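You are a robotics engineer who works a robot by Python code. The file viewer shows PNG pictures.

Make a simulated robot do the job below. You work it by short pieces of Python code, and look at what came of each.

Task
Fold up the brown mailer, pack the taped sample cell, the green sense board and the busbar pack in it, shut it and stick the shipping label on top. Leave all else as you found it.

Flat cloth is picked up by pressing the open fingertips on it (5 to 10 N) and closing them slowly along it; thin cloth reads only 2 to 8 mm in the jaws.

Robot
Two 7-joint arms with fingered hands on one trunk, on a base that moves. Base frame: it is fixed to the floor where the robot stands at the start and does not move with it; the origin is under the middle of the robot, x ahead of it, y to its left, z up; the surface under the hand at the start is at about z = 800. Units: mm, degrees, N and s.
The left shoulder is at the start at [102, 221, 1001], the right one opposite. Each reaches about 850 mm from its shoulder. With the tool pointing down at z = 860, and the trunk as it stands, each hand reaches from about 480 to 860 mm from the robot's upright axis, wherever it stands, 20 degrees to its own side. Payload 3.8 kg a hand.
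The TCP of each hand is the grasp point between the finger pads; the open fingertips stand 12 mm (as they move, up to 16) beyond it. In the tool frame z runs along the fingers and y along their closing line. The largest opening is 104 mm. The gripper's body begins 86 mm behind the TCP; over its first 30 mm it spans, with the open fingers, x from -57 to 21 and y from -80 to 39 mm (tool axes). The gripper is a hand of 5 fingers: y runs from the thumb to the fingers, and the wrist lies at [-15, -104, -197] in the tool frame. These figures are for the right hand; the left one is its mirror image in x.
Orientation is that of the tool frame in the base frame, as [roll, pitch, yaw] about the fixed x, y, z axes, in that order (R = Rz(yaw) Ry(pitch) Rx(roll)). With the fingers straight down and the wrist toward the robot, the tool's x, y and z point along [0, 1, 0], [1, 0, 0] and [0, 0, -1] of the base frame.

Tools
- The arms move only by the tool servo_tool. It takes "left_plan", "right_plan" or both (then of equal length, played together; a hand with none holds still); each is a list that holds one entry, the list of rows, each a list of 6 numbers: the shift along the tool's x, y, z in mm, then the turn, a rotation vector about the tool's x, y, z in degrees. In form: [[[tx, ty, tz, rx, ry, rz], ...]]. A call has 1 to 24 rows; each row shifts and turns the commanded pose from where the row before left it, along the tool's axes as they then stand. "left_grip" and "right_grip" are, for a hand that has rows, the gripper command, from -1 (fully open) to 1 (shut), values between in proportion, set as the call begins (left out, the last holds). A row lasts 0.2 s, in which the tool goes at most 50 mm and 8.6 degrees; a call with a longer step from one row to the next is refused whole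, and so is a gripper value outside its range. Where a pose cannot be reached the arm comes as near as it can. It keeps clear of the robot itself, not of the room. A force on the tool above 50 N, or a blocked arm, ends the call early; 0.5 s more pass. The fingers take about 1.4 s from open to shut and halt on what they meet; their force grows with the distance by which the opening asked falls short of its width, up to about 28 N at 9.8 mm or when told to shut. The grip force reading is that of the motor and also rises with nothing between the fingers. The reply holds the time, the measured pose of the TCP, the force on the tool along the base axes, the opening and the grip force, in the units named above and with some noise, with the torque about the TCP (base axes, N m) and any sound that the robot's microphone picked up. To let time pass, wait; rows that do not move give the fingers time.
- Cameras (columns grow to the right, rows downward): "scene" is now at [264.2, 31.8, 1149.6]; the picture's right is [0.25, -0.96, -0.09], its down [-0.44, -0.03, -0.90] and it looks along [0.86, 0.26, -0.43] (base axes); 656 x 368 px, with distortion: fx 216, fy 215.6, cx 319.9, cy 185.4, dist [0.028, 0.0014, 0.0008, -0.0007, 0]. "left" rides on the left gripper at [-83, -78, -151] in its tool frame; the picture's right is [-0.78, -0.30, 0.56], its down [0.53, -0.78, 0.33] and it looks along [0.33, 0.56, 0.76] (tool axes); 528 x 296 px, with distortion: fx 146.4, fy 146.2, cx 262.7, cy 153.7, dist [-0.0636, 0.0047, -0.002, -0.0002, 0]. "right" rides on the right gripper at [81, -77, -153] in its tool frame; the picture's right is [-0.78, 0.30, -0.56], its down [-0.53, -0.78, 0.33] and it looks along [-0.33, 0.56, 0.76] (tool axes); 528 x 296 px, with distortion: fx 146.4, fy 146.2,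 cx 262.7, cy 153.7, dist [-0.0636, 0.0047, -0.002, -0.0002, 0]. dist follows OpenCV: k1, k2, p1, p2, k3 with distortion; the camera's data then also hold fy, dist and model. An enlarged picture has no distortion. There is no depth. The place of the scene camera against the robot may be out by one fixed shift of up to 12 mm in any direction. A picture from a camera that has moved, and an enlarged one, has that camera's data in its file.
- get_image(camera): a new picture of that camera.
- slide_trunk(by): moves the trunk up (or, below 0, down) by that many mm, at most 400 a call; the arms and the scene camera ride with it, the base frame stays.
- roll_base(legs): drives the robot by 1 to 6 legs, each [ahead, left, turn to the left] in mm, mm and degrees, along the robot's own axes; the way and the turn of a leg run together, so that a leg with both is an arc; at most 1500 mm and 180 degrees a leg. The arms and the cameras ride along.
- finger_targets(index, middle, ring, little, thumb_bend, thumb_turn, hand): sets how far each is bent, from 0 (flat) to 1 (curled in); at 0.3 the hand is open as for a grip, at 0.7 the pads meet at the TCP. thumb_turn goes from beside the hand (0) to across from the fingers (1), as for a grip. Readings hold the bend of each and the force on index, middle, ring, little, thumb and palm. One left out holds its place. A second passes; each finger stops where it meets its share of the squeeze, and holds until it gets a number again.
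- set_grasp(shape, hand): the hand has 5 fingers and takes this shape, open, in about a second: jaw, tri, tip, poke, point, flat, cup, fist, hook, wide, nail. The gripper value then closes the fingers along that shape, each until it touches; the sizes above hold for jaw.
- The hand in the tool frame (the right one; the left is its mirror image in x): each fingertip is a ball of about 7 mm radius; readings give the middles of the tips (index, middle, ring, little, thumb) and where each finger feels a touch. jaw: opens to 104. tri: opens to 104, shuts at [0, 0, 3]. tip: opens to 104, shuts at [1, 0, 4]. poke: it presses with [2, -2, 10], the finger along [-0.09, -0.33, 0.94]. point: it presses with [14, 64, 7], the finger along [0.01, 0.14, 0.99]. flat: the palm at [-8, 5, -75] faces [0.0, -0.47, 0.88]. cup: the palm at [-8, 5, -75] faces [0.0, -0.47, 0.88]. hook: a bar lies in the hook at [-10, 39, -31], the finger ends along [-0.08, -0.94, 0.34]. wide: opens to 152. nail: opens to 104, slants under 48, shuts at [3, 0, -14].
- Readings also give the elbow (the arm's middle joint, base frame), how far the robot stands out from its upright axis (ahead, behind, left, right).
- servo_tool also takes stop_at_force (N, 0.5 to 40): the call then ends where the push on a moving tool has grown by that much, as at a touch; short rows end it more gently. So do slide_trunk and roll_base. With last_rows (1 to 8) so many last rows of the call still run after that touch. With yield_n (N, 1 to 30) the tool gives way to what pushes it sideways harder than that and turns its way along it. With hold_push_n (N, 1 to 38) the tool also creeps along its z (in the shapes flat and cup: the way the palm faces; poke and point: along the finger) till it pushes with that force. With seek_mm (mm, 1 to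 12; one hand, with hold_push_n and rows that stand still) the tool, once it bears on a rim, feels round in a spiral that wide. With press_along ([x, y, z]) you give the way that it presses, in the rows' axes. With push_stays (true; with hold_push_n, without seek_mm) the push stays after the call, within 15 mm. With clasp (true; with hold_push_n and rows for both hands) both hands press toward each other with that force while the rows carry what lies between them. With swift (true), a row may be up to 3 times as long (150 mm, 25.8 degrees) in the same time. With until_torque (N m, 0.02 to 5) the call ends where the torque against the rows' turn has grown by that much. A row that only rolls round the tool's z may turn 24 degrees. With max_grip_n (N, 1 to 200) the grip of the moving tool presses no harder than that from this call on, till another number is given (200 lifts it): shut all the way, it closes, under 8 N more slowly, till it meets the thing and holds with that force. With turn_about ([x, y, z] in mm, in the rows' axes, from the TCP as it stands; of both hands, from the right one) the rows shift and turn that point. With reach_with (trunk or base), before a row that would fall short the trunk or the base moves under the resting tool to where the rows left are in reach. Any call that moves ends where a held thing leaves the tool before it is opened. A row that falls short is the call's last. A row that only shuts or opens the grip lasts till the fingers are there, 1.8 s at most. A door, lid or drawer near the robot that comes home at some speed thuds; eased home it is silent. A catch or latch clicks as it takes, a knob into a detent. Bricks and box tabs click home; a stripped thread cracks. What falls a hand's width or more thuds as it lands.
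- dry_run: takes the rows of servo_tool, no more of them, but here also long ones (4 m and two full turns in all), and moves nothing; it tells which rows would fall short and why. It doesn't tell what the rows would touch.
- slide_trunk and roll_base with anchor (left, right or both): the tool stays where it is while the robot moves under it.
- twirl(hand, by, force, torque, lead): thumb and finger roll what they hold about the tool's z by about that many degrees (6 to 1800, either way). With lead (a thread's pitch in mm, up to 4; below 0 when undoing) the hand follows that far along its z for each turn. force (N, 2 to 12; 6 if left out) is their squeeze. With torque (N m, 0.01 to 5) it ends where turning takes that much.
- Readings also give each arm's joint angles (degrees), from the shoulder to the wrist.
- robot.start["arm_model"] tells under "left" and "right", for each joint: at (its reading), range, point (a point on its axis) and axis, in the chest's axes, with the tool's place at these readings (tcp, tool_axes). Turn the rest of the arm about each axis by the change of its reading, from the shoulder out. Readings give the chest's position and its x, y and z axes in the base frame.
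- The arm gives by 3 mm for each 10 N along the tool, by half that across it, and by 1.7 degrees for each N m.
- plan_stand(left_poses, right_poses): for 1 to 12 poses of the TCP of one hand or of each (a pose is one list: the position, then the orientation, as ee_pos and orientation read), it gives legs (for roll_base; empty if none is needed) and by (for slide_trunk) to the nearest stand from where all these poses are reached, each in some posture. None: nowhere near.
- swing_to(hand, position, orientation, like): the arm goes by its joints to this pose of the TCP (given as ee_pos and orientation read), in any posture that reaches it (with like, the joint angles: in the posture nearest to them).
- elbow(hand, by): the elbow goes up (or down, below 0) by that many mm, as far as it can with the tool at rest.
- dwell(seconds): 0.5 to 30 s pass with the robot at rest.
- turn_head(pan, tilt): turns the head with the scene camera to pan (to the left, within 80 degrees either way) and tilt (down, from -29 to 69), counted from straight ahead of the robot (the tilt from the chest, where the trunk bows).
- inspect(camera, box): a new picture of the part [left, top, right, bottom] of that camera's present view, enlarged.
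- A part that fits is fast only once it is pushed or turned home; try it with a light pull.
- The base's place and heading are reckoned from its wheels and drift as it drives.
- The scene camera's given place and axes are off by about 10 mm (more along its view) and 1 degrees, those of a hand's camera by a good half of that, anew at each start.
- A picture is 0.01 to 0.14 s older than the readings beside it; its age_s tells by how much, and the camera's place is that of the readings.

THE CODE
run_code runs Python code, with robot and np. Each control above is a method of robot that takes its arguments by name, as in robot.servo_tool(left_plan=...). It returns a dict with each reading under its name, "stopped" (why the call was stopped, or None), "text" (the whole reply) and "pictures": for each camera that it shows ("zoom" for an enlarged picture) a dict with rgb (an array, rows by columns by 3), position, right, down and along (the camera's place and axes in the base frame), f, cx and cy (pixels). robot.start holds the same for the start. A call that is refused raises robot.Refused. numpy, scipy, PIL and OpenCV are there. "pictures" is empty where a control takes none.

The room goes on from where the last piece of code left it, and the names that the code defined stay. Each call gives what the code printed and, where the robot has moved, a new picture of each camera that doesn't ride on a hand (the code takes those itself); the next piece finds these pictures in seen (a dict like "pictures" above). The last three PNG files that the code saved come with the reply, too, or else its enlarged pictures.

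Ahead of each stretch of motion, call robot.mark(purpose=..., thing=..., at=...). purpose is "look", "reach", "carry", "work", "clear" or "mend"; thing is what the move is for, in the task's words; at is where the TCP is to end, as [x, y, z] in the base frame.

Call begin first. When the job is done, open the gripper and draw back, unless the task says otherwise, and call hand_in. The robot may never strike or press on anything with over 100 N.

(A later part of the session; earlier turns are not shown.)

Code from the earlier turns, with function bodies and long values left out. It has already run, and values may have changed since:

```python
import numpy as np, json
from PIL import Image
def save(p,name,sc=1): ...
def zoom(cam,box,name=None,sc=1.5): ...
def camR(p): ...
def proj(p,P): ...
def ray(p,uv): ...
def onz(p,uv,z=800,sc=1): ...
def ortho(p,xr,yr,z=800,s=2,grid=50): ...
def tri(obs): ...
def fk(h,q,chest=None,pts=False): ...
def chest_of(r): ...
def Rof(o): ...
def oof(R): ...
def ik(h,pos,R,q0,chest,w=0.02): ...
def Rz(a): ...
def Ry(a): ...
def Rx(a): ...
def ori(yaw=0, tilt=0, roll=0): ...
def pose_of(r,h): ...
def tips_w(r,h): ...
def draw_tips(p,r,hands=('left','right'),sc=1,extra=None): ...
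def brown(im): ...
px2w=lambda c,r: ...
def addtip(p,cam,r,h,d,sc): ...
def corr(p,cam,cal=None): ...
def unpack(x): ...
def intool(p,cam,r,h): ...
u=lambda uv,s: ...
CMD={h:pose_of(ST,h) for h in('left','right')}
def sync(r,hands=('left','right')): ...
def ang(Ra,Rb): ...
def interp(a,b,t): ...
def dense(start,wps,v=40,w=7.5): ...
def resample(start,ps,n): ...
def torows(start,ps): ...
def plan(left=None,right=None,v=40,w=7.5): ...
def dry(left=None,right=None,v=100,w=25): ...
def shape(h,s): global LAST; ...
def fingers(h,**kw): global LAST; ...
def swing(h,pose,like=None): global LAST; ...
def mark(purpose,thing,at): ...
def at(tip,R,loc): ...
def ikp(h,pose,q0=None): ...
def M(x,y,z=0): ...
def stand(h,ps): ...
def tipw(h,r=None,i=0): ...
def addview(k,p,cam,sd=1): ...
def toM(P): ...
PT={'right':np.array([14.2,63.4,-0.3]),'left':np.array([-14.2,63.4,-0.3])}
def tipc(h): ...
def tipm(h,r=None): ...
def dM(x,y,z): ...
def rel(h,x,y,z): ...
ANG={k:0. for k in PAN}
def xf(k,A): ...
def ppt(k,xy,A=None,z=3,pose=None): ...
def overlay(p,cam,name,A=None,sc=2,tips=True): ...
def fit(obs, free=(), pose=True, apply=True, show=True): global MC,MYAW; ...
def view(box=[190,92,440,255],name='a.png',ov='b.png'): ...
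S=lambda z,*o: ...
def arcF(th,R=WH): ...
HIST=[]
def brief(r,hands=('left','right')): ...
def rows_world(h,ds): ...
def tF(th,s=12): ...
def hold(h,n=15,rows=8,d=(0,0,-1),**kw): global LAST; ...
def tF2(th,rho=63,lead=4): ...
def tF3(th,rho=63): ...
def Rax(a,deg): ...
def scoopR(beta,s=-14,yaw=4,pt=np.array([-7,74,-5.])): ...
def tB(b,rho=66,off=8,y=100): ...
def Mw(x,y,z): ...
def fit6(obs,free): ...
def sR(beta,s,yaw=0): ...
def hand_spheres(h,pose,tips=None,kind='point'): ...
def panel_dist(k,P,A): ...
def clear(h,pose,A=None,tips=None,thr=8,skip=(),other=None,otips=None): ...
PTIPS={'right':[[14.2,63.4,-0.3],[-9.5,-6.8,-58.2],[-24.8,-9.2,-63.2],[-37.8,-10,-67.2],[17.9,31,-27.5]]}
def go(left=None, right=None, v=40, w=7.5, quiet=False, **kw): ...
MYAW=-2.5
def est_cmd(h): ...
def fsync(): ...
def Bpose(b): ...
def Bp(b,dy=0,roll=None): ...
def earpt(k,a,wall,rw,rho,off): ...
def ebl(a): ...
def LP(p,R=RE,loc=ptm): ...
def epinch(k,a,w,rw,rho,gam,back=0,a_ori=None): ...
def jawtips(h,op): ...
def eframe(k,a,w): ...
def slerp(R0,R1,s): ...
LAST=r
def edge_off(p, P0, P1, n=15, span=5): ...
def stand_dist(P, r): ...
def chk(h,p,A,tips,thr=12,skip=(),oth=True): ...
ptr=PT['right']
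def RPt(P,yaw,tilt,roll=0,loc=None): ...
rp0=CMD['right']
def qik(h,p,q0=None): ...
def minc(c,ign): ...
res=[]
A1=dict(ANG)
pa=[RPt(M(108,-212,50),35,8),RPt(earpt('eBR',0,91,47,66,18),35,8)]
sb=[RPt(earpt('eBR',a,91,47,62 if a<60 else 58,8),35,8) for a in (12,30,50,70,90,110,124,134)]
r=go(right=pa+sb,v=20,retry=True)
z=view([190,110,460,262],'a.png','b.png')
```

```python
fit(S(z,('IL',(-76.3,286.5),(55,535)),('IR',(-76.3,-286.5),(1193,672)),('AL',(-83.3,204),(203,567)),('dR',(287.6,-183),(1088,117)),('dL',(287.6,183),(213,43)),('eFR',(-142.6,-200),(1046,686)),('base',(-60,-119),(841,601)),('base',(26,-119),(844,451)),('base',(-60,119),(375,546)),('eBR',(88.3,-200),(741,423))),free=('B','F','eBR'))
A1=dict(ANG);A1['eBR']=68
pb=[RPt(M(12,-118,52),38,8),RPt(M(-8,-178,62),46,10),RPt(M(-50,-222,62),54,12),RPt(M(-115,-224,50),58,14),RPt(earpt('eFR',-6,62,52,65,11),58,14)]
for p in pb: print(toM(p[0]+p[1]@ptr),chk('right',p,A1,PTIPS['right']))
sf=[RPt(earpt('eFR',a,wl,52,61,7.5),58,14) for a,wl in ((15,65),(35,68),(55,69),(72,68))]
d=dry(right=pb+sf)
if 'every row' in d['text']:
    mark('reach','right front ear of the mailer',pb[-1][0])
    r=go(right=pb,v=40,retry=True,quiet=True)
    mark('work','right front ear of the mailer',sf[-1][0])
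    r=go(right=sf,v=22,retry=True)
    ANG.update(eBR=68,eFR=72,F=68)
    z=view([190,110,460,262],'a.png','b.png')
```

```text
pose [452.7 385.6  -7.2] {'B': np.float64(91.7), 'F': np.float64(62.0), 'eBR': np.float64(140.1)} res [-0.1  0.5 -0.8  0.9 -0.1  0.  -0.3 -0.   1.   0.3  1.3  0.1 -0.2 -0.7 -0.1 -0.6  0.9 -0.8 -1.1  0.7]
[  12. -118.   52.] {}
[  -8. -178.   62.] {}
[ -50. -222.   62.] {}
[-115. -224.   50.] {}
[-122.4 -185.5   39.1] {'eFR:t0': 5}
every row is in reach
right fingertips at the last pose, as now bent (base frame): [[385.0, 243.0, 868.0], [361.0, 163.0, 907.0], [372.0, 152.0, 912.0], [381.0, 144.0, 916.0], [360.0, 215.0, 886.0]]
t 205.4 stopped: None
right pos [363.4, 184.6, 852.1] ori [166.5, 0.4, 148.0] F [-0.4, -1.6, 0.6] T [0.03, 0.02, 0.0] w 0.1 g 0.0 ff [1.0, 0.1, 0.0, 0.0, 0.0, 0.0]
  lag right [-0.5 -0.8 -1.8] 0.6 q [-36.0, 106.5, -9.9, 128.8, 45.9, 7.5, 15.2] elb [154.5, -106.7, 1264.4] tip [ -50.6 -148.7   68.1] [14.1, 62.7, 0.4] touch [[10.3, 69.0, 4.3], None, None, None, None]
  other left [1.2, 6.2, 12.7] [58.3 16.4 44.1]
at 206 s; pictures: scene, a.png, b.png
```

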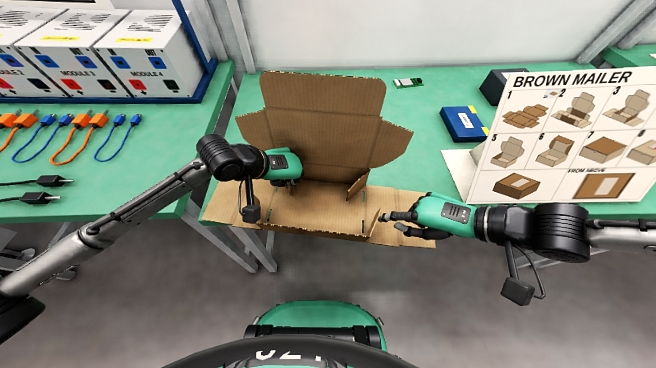

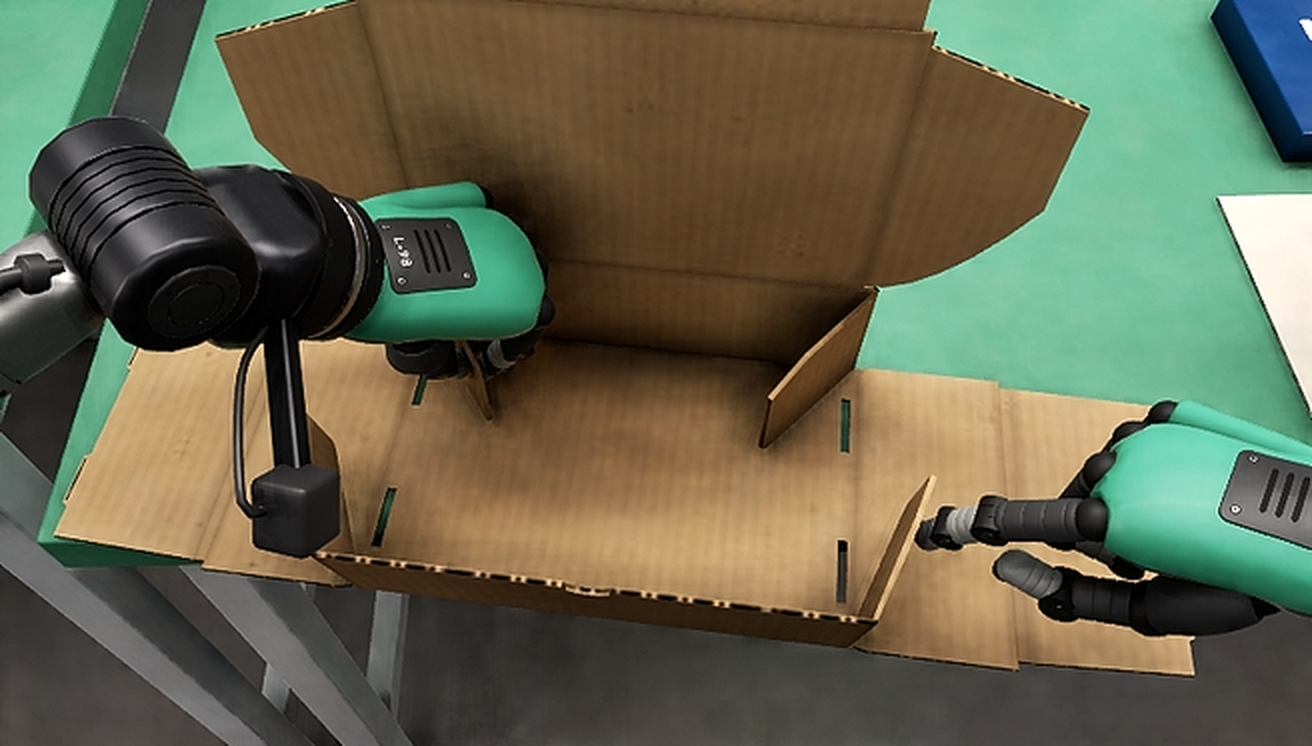

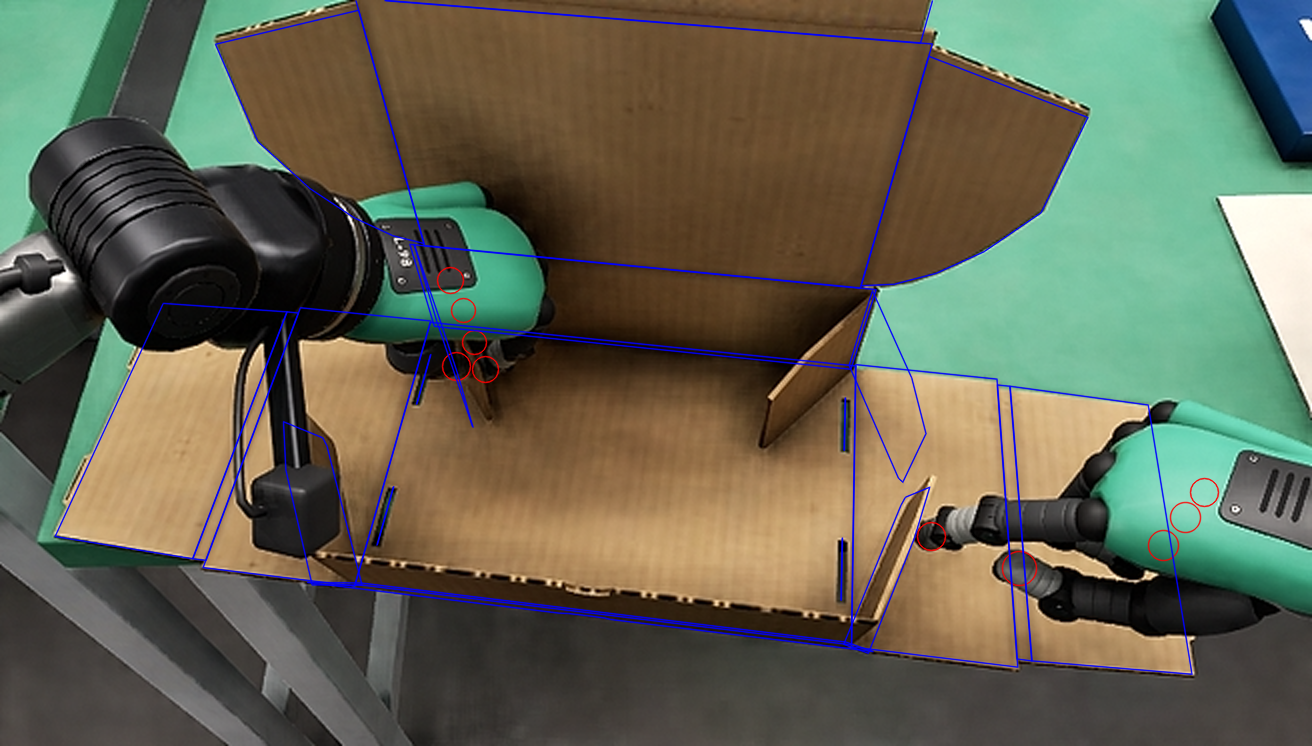

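```python
sf=[RPt(M(*q),58,14) for q in ((-48,-128,67),(-52,-106,66),(-61,-90,64))]
mark('work','right front ear of the mailer',sf[-1][0])
r=go(right=sf,v=20,retry=True)
ANG.update(eBR=122,eFR=134,F=68,eBL=123)
z=view([190,110,460,262],'a.png','b.png')
```

```text
t 207.6 stopped: None
right pos [358.5, 244.5, 845.5] ori [166.3, 0.5, 147.9] F [0.2, -0.6, -0.4] T [0.01, 0.0, -0.02] w 0.1 g 0.1 ff [0.6, 0.1, 0.0, 0.0, 0.0, 0.1]
  lag right [-1.9  0.2 -1.9] 0.6 q [-55.5, 122.3, 6.1, 132.6, 115.1, 19.1, -44.4] elb [231.6, -73.1, 1278.6] tip [-62.9 -89.9  61.7] [12.2, 62.8, 0.9] touch [[17.3, 67.3, 4.6], None, None, None, None]
  other left [1.8, 3.1, 14.3] [56.6 14.6 46.7]
at 208 s; pictures: scene, a.png, b.png
```

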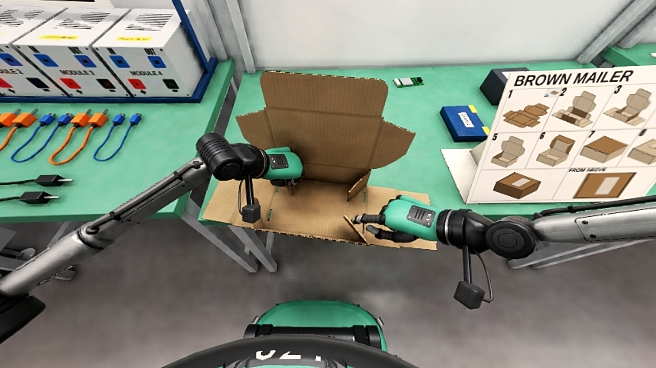

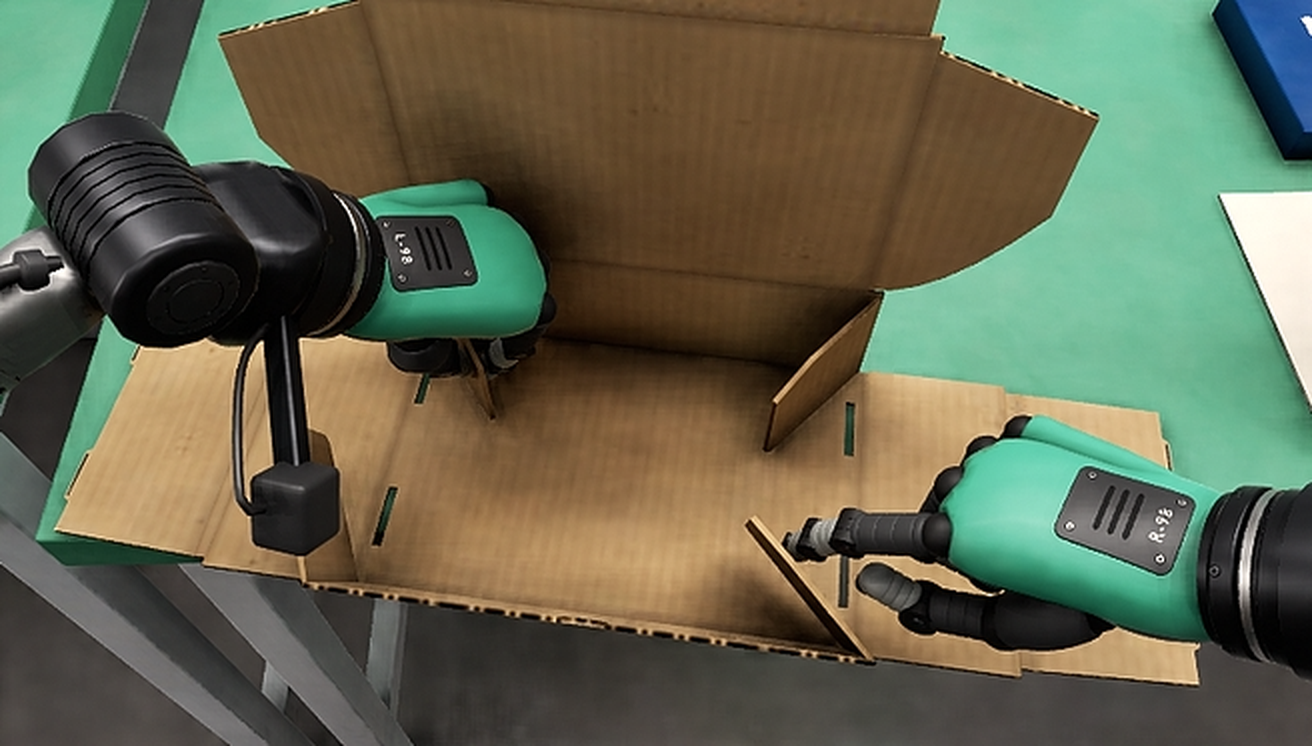

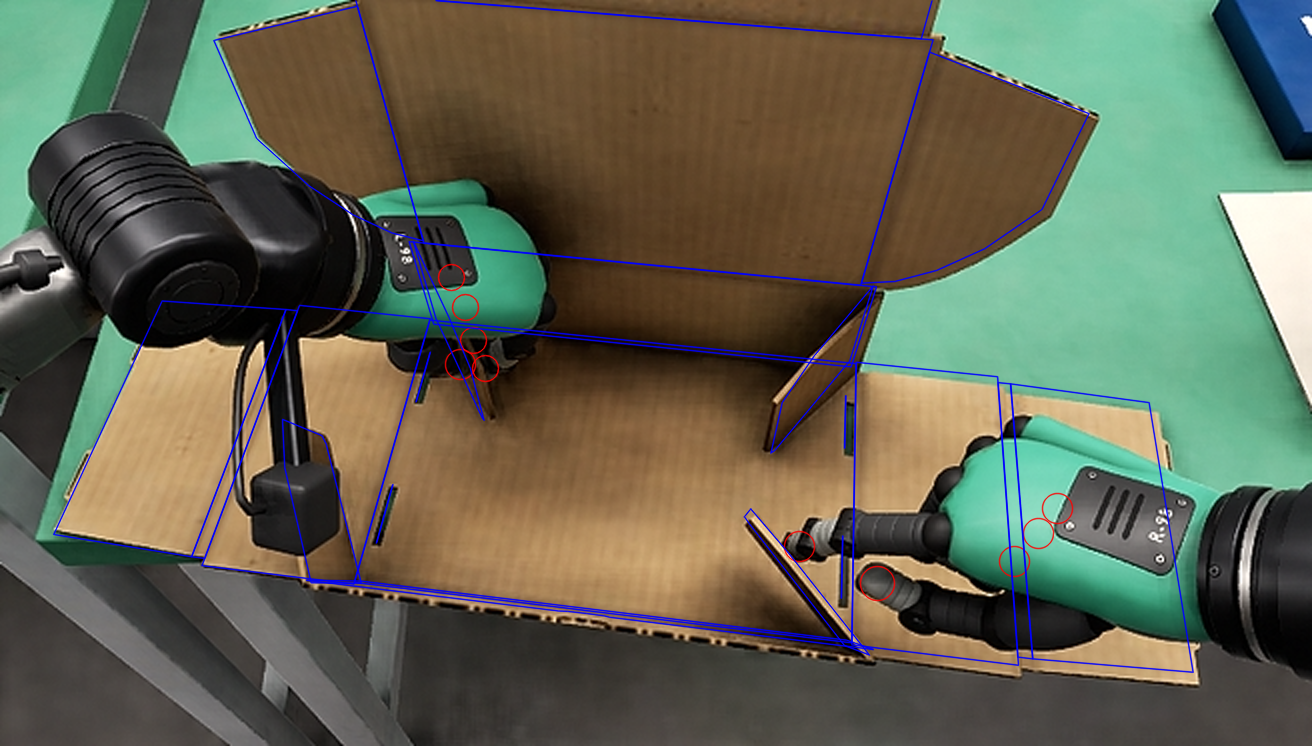

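```python
fit(S(z,('IL',(-76.3,286.5),(56,530)),('IR',(-76.3,-286.5),(1198,684)),('IR',(76.3,-286.5),(1159,413)),('AR',(83.3,-204),(1003,386)),('AR',(-83.3,-204),(1020,675)),('AL',(-83.3,204),(203,564)),('dR',(287.6,-183),(1098,120)),('dL',(287.6,183),(220,38)),('base',(-60,-119),(843,606)),('base',(26,-119),(849,455)),('base',(-60,119),(377,544)),('eBR',(88.3,-200),(767,450)),('F',(-159.6,-122),(868,659))),free=('B','F','eBR'))
def mo(yaw,tilt,roll=0): return ori(yaw+MYAW,tilt,roll)
JO=jawtips('right',104); JO=[[6,59,3],[-11,59,4],[-28,60,0],[-43,57,-19],[0,-60,2]]
ji=np.array(JO[0],float)
def RI(x,y,z,yaw,tilt,roll=0,loc=ji): return at(M(x,y,z),mo(yaw,tilt,roll),loc)
def wall_pose(Aa,x,rad,yaw,tilt,A):
    a=np.radians(Aa); A=dict(A); A['AR']=Aa
    for off in np.arange(6,60,1.):
        y=-124.5-rad*np.cos(a)-off*np.sin(a); zz=3+rad*np.sin(a)-off*np.cos(a)
        p=RI(x,y,zz,yaw,tilt); c=clear('right',p,A,JO,thr=1)
        if min([v for k,v in c.items() if k[:2] in('AR','SR','IR')]+[9])>=0: return p,A,off
A1=dict(ANG);A1.update(eFR=66,F=63)
ups=[]
for Aa,yaw,tilt in ((-3,38,52),(12,38,52),(28,38,52),(45,38,50),(62,38,48),(80,38,46),(96,38,44),(110,38,42)):
    A2=dict(A1); A2['eFR']=max(66,Aa+3 if Aa<=90 else 125)
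    p,A,off=wall_pose(Aa,-48,60,yaw,tilt,A2); ups.append(p)
    print(Aa,off,toM(p[0]+p[1]@ji),chk('right',p,A,JO,thr=8))
print(qik('right',ups[0]),qik('right',ups[-1]))
o1=RPt(M(-52,-130,68),56,14); o2=RPt(M(-60,-185,75),52,22); o3=RI(-125,-200,25,40,42); o4=RI(-115,-188,-42,38,52)
for p in (o1,o2,o3): print(chk('right',p,A1,PTIPS['right']))
for p in (o3,o4): print(chk('right',p,A1,JO))
print(dry(right=[o1,o2,o3,o4]+ups)['text'][:400])
```

```text
pose [450.3 383.9  -8.1] {'B': np.float64(91.4), 'F': np.float64(67.8), 'eBR': np.float64(126.3)} res [ 0.3  0.3 -0.8  0.9 -1.9 -0.2  0.2 -0.8  0.1  0.4  0.3 -0.1 -0.3  0.2  0.8 -0.  -0.1 -0.2 -0.4 -0.1  0.4 -0.3 -0.6  0.8  2.4  0.1]
-3 45.0 [ -48.  -182.1  -45.1] {'AR:f1': 8, 'AR:t1': 8, 'SR:f1': 4, 'SR:t1': 4, 'IR:f1': 2, 'IR:t1': 3, 'IR:f2': 2, 'IR:t2': 3, 'IR:f3': 0, 'IR:t3': 0, 'IR:palm': 5}
12 32.0 [ -48.  -189.8  -15.8] {'SR:f1': 5, 'SR:t1': 5, 'IR:f1': 0, 'IR:t1': 0, 'IR:f2': 4, 'IR:t2': 4, 'IR:f3': 5, 'IR:t3': 5}
28 21.0 [ -48.  -187.3   12.6] {'SR:f0': 8, 'SR:t0': 8, 'SR:t1': 7, 'IR:f0': 8, 'IR:t0': 8, 'IR:f1': 0, 'IR:t1': 0}
45 10.0 [ -48.  -174.    38.4] {'AR:f0': 6, 'AR:t0': 0, 'AR:t1': 7, 'SR:f0': 4, 'SR:t0': 3, 'SR:t1': 5, 'IR:f0': 4, 'IR:t0': 4, 'IR:f1': 1, 'IR:t1': 1}
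62 9.0 [ -48.  -160.6   51.8] {'eFR:t0': 5, 'AR:t0': 0, 'SR:t0': 6}
80 9.0 [ -48.  -143.8   60.5] {'eFR:t0': 6, 'AR:t0': 0}
96 8.0 [ -48.  -126.2   63.5] {'AR:t0': 0}
110 8.0 [ -48.  -111.5   62.1] {'AR:t0': 0}
(array([-14.5,  52.5, -49.6,  85.9,  43.1,  55. , -10. ]), [0.0, 0.0]) (array([-32.3,  62.7, -31.3, 125.2,  75.9,  29.8, -46.2]), [0.0, 0.0])
{'eFR:f0': 3, 'eFR:t0': -5, 'eFR:thtip': 8}
{}
{}
{}
{}
every row is in reach
right fingertips at the last pose, as now bent (base frame): [[384.0, 287.0, 865.0], [317.0, 222.0, 861.0], [320.0, 206.0, 864.0], [323.0, 194.0, 866.0], [345.0, 270.0, 863.0]]
every row is in reach
right fingertips at the last pose, as now bent (base frame): [[384.0, 287.0, 865.0], [317.0, 222.0, 861.0], [320.0, 206.0, 864.0], [323.0, 194.0, 866.0], [345.0, 270.0, 863.0]]
at 208 s; pictures: scene
```

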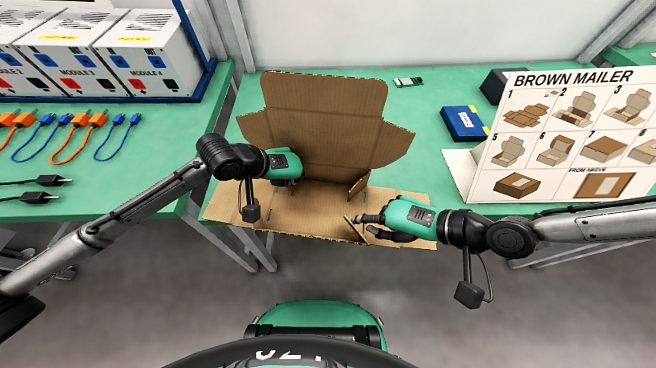

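```python
o4=RI(-112,-186,-44,38,52)
mark('reach','right side wall of the mailer',ups[0][0])
r=go(right=[o1,o2,o3],v=40,retry=True,quiet=True)
shape('right','jaw')
r=go(right=[o4,ups[0]],v=35,retry=True,quiet=True)
mark('work','right side wall of the mailer',ups[-1][0])
r=go(right=ups[1:4],v=18,retry=True)
ANG.update(AR=45,eFR=66,F=63)
z=view([190,110,460,262],'a.png','b.png')
```

```text
right jaw [[6.0, 59.3, 3.2], [-11.2, 49.5, 5.0], [-27.2, 55.1, 1.6], [-44.0, 46.1, -14.9], [1.1, -56.9, 3.0]] [0.3, 0.37, 0.33, 0.43, 0.33, 0.97]
t 214.2 stopped: None
right pos [344.3, 192.0, 794.1] ori [130.1, 0.1, 120.0] F [-0.4, -0.9, -1.3] T [0.07, 0.0, -0.02] w 98.7 g 0.0 ff [0.1, 1.4, 0.0, 0.0, 0.0, 0.1]
  lag right [-2.2 -1.2  0. ] 0.2 q [-29.6, 64.5, -35.9, 109.6, 53.1, 46.1, -19.7] elb [19.7, -81.9, 1096.4] tip [ -54.8 -168.6   43.8] [5.9, 58.6, 3.9] touch [None, [-6.1, 69.8, -41.8], None, None, None]
  other left [-0.7, 3.3, 14.5] [58.6 17.4 46.7]
at 214 s; pictures: scene, a.png, b.png
```

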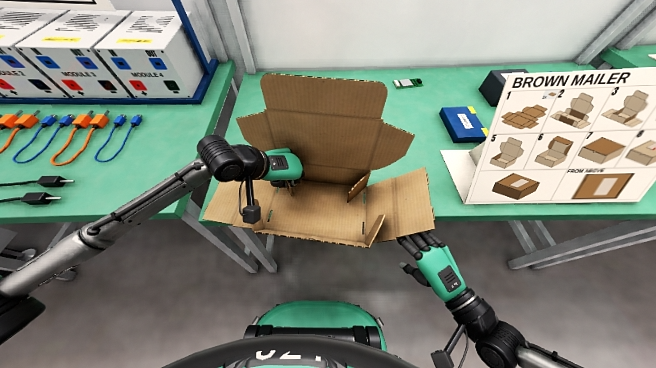

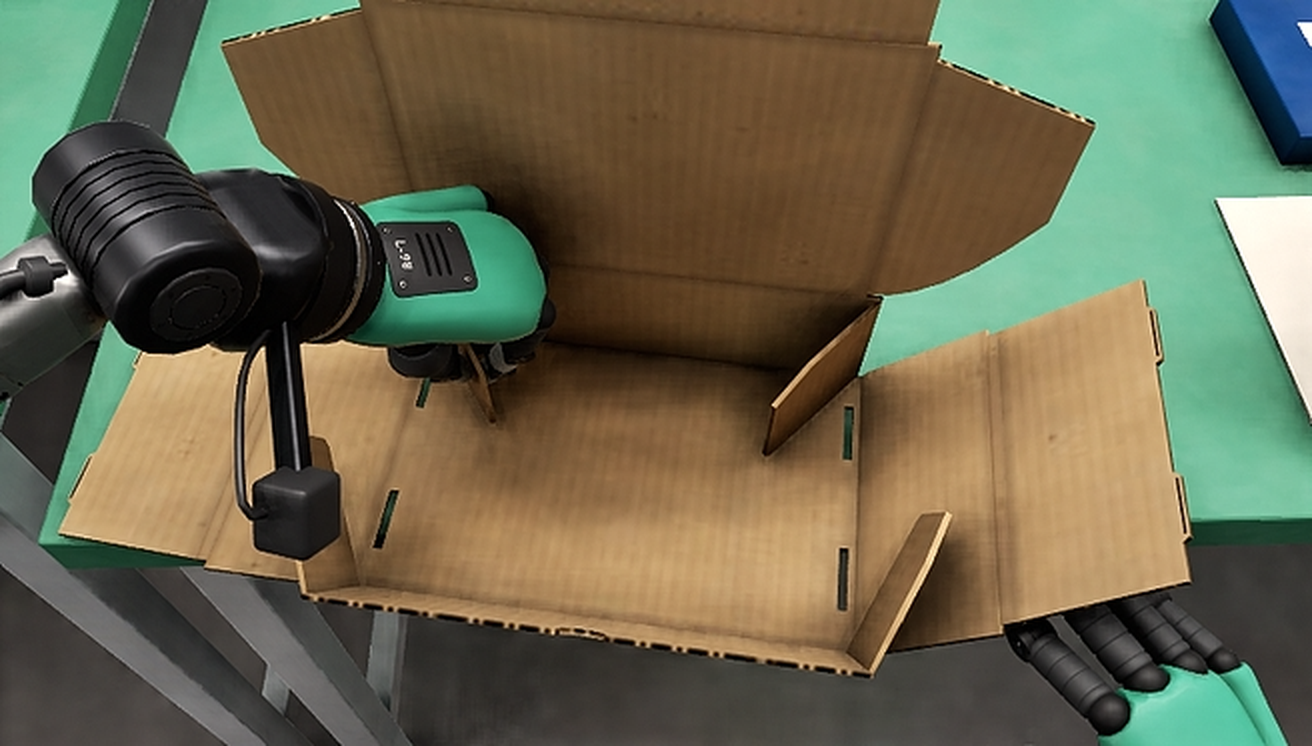

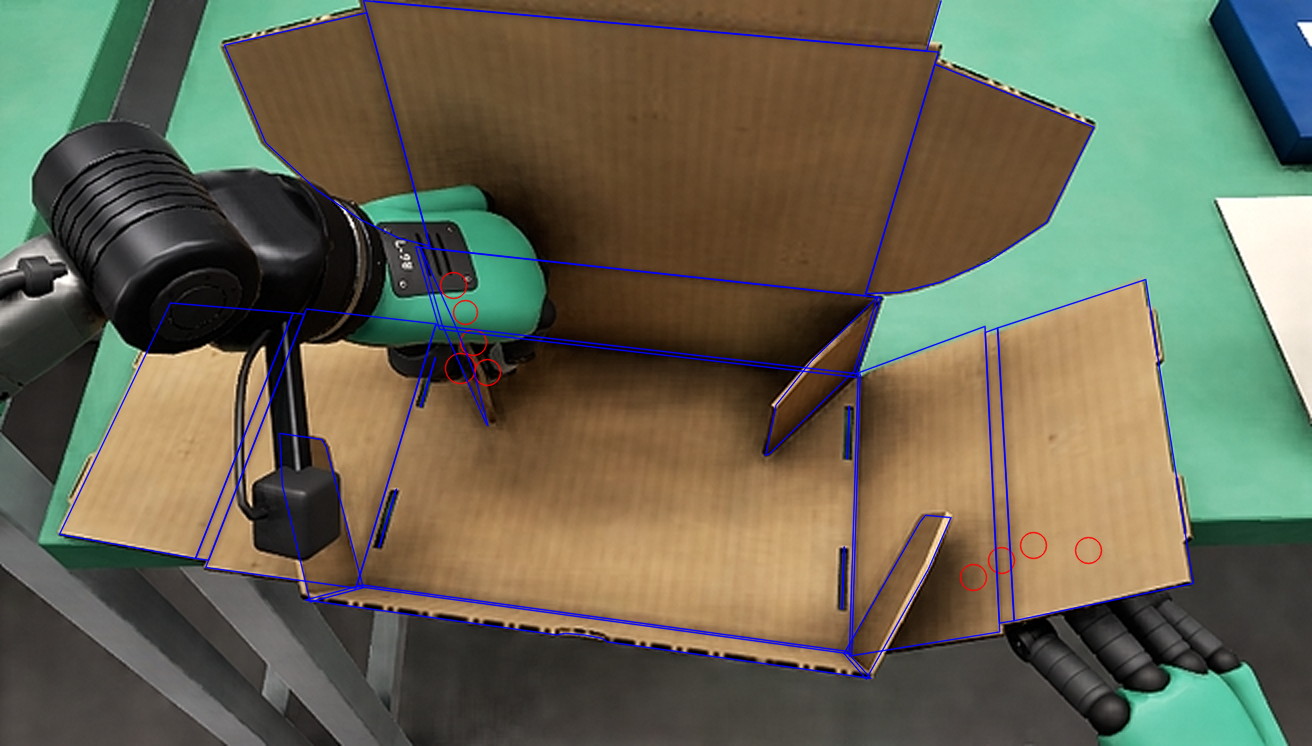

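```python
def hold2(h,n,rows=6,d=(0,0,-1)):
    global LAST
    R_=pose_of(LAST,h)[1]
    r=robot.servo_tool(**{h+'_plan':[[[0]*6]*rows]},hold_push_n=n,press_along=list(R_.T@np.array(d,float)),push_stays=True); LAST=r; HIST.append(r); brief(r,(h,)); return r
mark('work','hold the mailer down by its left back ear',LAST['left_ee_pos'])
hold2('left',23,5)
ups2=[]
for Aa,x,yaw,tilt in ((62,-44,38,48),(80,-38,38,46),(96,-32,38,44),(110,-28,38,42)):
    A2=dict(ANG); A2['eFR']=max(66,Aa+3 if Aa<=90 else 125)
    p,A,off=wall_pose(Aa,x,62,yaw,tilt,A2); ups2.append(p)
mark('work','right side wall of the mailer',ups2[-1][0])
PT['right']=ji
r=go(right=ups2,v=16,retry=True)
ANG.update(AR=110,eFR=122,F=66)
z=view([190,110,460,262],'a.png','b.png')
pl=robot.get_image('left')['pictures']['left']; save(pl,'c.png')
```

```text
t 215.4 stopped: None
left pos [493.0, 462.0, 844.2] ori [-179.5, -18.0, 21.2] F [-0.9, 4.9, 22.5] T [0.04, -0.07, 0.06] w 0.0 g 28.3 ff [19.9, 6.1, 0.0, 1.4, 29.7, 0.1]
t 217.3 stopped: None
right pos [368.2, 245.2, 827.2] ori [137.3, 0.0, 119.2] F [-6.1, -12.5, 0.8] T [0.51, -0.27, -0.4] w 97.4 g 0.0 ff [14.8, 0.0, 0.0, 0.0, 0.0, 0.0]
  lag right [-2.1 -4.9  1.5] 1.0 q [-33.2, 58.9, -26.6, 123.6, 72.2, 25.7, -42.7] elb [2.1, -69.7, 1082.7] tip [ -29.3 -116.6   66. ] [1.1, 58.3, 1.7] touch [[3.1, 63.9, 6.0], None, None, None, None]
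  other left [3.1, 10.1, 22.6] [61.1 19.2 44.7]
Traceback (most recent call last):
  File "code105", line 17, in <module>
    pl=robot.get_image('left')['pictures']['left']; save(pl,'c.png')
       ~~~~~~~~~~~~~~~^^^^^^^^
TypeError: Robot.__getattr__.<locals>.call() takes 0 positional arguments but 1 was given
at 218 s; pictures: scene, a.png, b.png
```

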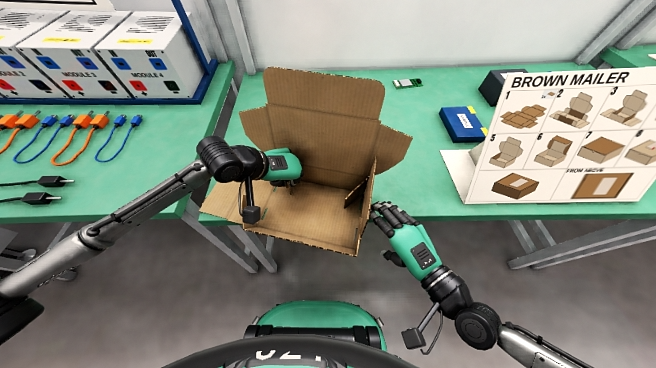

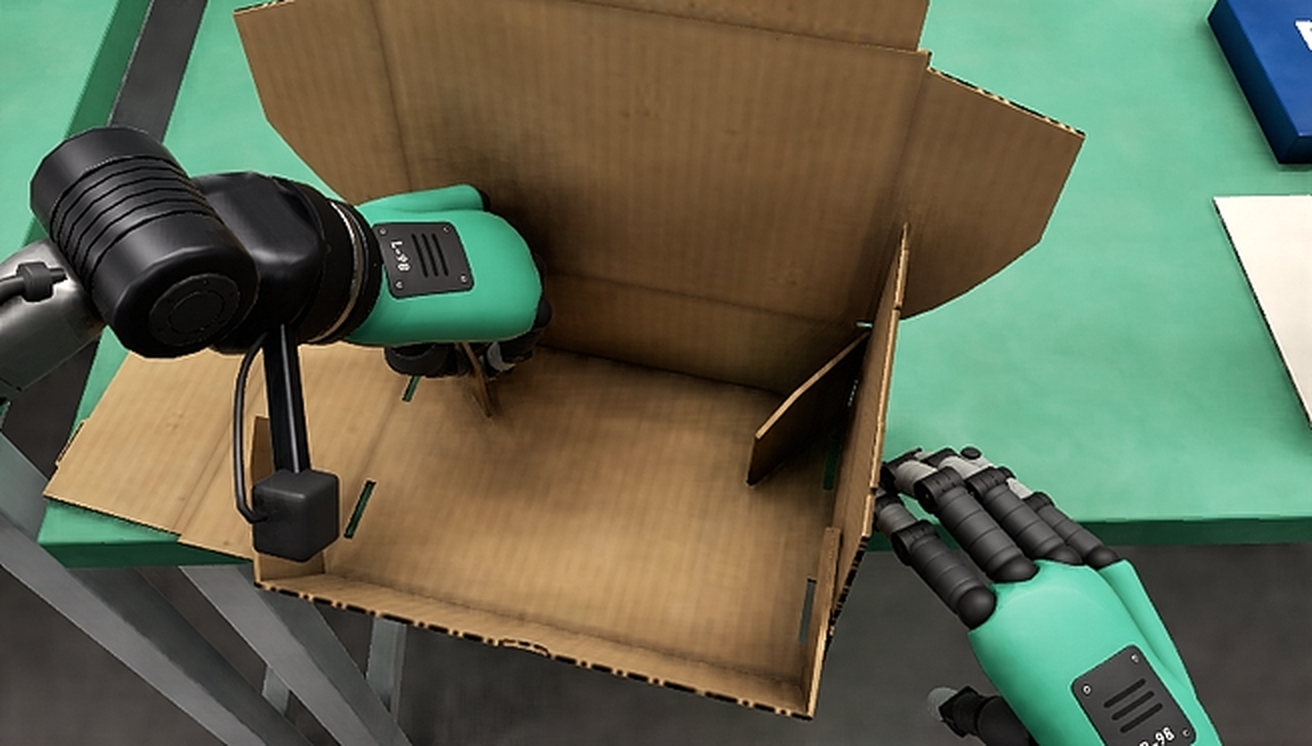

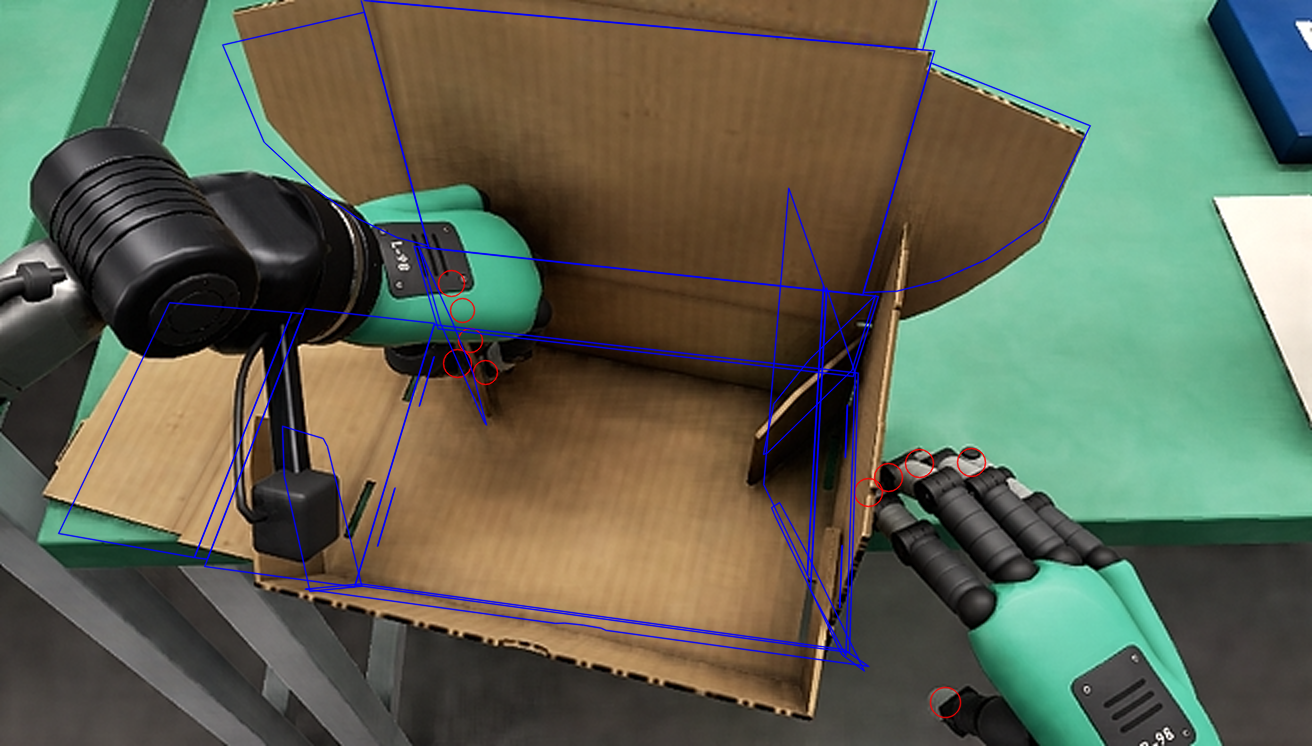

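```python
mark('work','right side wall of the mailer',CMD['right'][0]+dM(-3,-15,6))
r=go(right=[(CMD['right'][0]+dM(-3,-15,6),CMD['right'][1])],v=10,retry=True)
ANG.update(AR=88,eFR=90,F=62)
z=view([190,110,460,262],'a.png','b.png')
pl=robot.get_image(camera='left')['pictures']['left']; Image.fromarray(pl['rgb']).resize((1056,592)).save('c.png')
```

```text
t 218.5 stopped: None
right pos [364.6, 234.9, 830.5] ori [137.9, 0.3, 119.6] F [-0.5, -3.6, -1.3] T [0.09, 0.05, -0.1] w 101.5 g 0.0 ff [3.5, 0.1, 0.0, 0.0, 0.0, 0.1]
  lag right [-0.6 -0.8 -1.2] 0.4 q [-35.6, 62.4, -24.6, 124.6, 72.8, 26.8, -41.1] elb [7.4, -77.0, 1097.3] tip [ -31.5 -126.7   68.8] [13.0, 60.7, 1.4] touch [[18.1, 67.4, 5.6], None, None, None, None]
  other left [1.1, 8.7, 21.1] [60.3 19.3 42.8]
at 218 s; pictures: scene, a.png, b.png, c.png
```

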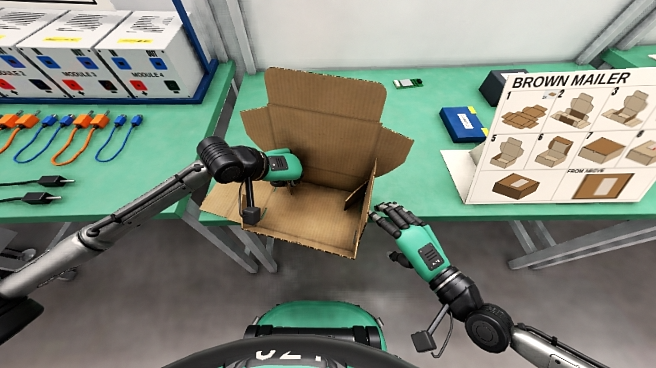

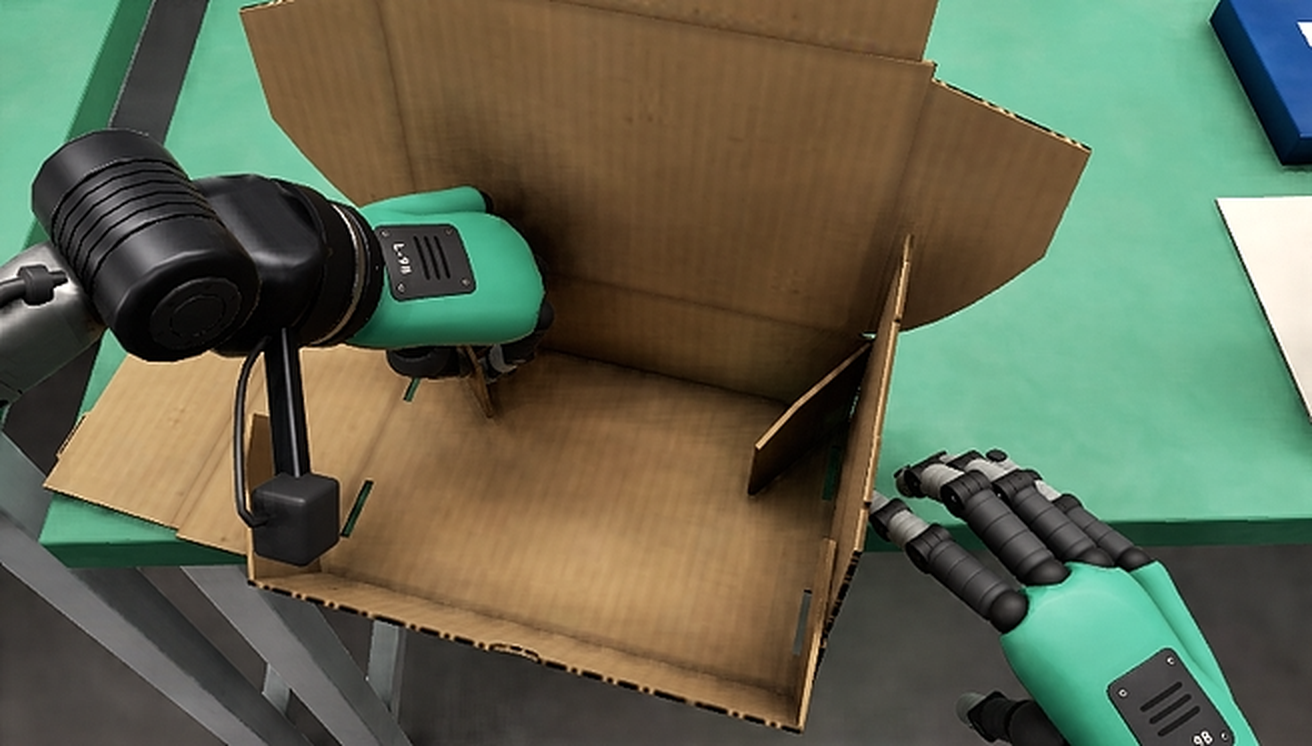

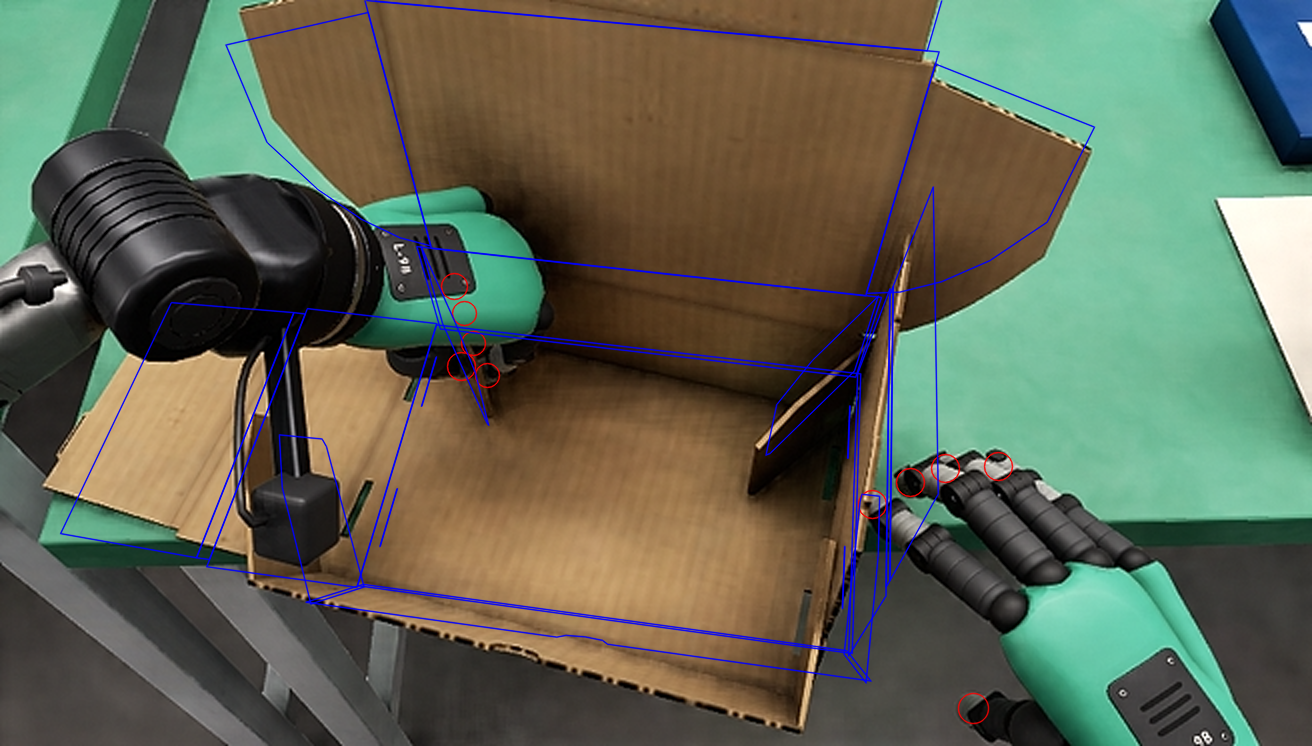

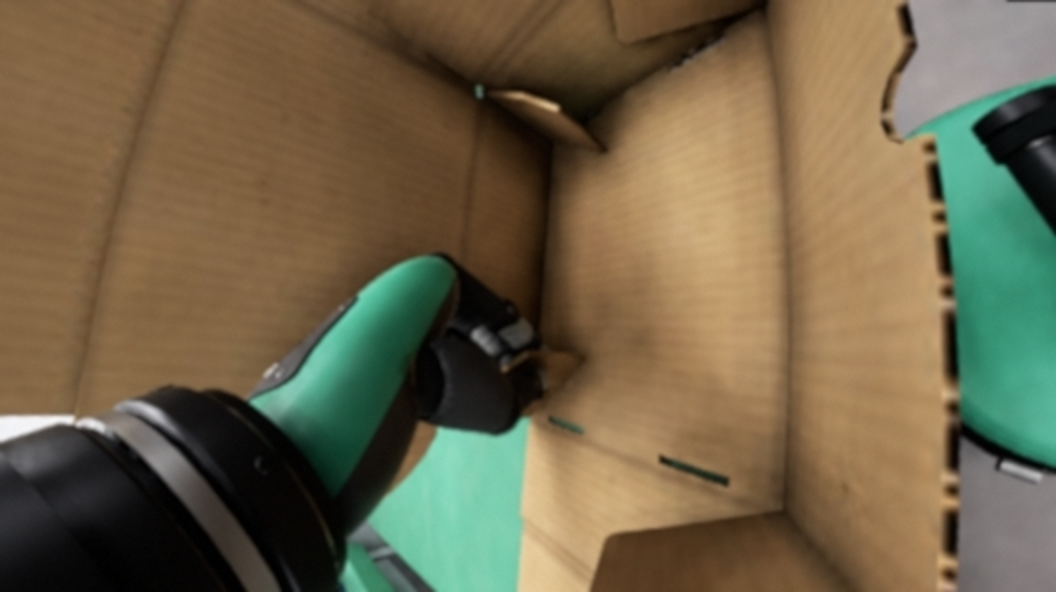

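```python
fit(S(z,('IL',(-76.3,286.5),(46,485)),('AL',(-83.3,204),(178,535)),('dR',(287.6,-183),(1089,152)),('dL',(287.6,183),(242,8)),('base',(-60,119),(346,536)),('base',(-26,119),(369,482)),('base',(26,119),(407,400)),('eBR',(88.3,-200),(750,492)),('F',(-159.6,-122),(800,728)),('lid',(318.2,-114),(934,63)),('IR',(76.3,-286.5),(910,234))),free=('B','F','eBR','AR'))
overlay(z,'scene','b.png')
print(toM(np.array(LAST['left_ee_pos'])),LAST['left_ee_pos'],LAST['left_orientation'],LAST['left_fingertips'])
print(toM(tipw('right')),LAST['right_fingertips'])
```

```text
pose [440.5 398.5 -15.1] {'B': np.float64(86.8), 'F': np.float64(63.7), 'eBR': np.float64(121.3), 'AR': np.float64(89.8)} res [-1.2  1.6 -1.1  0.6  0.5  3.   1.9 -1.2 -0.6 -0.3  0.9 -1.5 -0.1  0.   0.8 -1.  -0.1 -0.  -0.6  0.6  0.2 -1.3]
[36.1 75.8 43.6] [495.2, 462.3, 842.6] [-179.6, -18.7, 21.1] [[-7.3, 3.7, 4.5], [11.3, 1.7, 1.9], [27.5, 2.4, -2.1], [39.8, 1.1, -12.7], [1.0, -7.8, 2.4]]
[  -7.2 -136.    71.1] [[13.0, 60.7, 1.4], [-10.8, 59.4, 5.0], [-27.8, 59.5, 0.5], [-42.7, 56.5, -18.6], [-0.1, -58.7, 2.2]]
at 218 s; pictures: b.png
```

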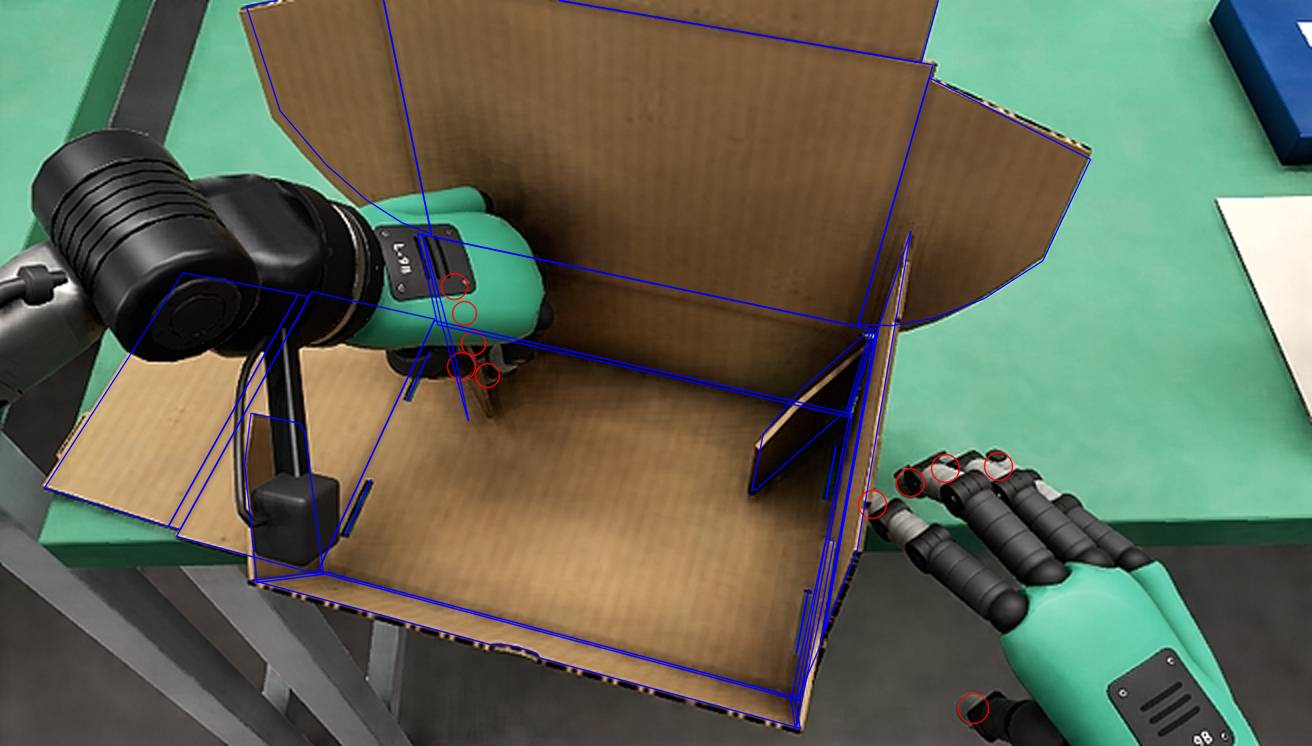

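```python
ANG.update(B=91.5,lid=-6,eBL=135)
w=[RI(-14,-150,72,44,42),RI(-24,-158,100,32,42),RI(-36,-146,124,20,41),RI(-40,-124,129,13,40)]
A=dict(ANG);A.update(AR=78,SR=20,IR=20,eFR=80)
print(chk('right',w[-1],A,JO,thr=15)); print(qik('right',w[-1]))
d=dry(right=w)
if 'every row' in d['text']:
    mark('work','right inner wall of the mailer',w[-1][0])
    r=go(right=w,v=18,w=5,retry=True)
    ANG.update(AR=78,SR=20,IR=20,eFR=80)
    print(r['right_fingertips'])
    z=view([190,110,460,262],'a.png','b.png')
```

```text
{'IR:f0': 11, 'IR:t0': -3, 'IR:t1': 12}
(array([-46.2,  30.3, -36.5, 139.5,  91. ,  47.7, -93.9]), [0.0, 0.0])
every row is in reach
right fingertips at the last pose, as now bent (base frame): [[370.0, 297.0, 929.0], [369.0, 273.0, 926.0], [365.0, 256.0, 929.0], [350.0, 241.0, 942.0], [278.0, 287.0, 851.0]]
t 220.9 stopped: None
right pos [322.3, 282.5, 891.5] ori [139.5, 0.5, 87.6] F [-0.3, -1.7, 0.1] T [0.07, 0.0, -0.05] w 103.2 g 0.1 ff [1.3, 0.1, 0.0, 0.0, 0.0, 0.0]
  lag right [ 0.1 -2.5 -0.9] 0.8 q [-48.0, 28.8, -35.1, 139.1, 88.6, 46.0, -92.8] elb [-113.9, 48.4, 1043.2] tip [ -39.5 -126.4  128.5] [5.5, 57.3, 3.4] touch [[11.2, 57.9, 5.2], None, None, None, None]
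  other left [1.0, 7.9, 20.7] [70.6 14.9 42.8]
[[5.5, 57.3, 3.4], [-10.8, 59.4, 5.0], [-27.8, 59.5, 0.5], [-42.7, 56.5, -18.6], [-0.1, -58.7, 2.2]]
at 221 s; pictures: scene, a.png, b.png
```

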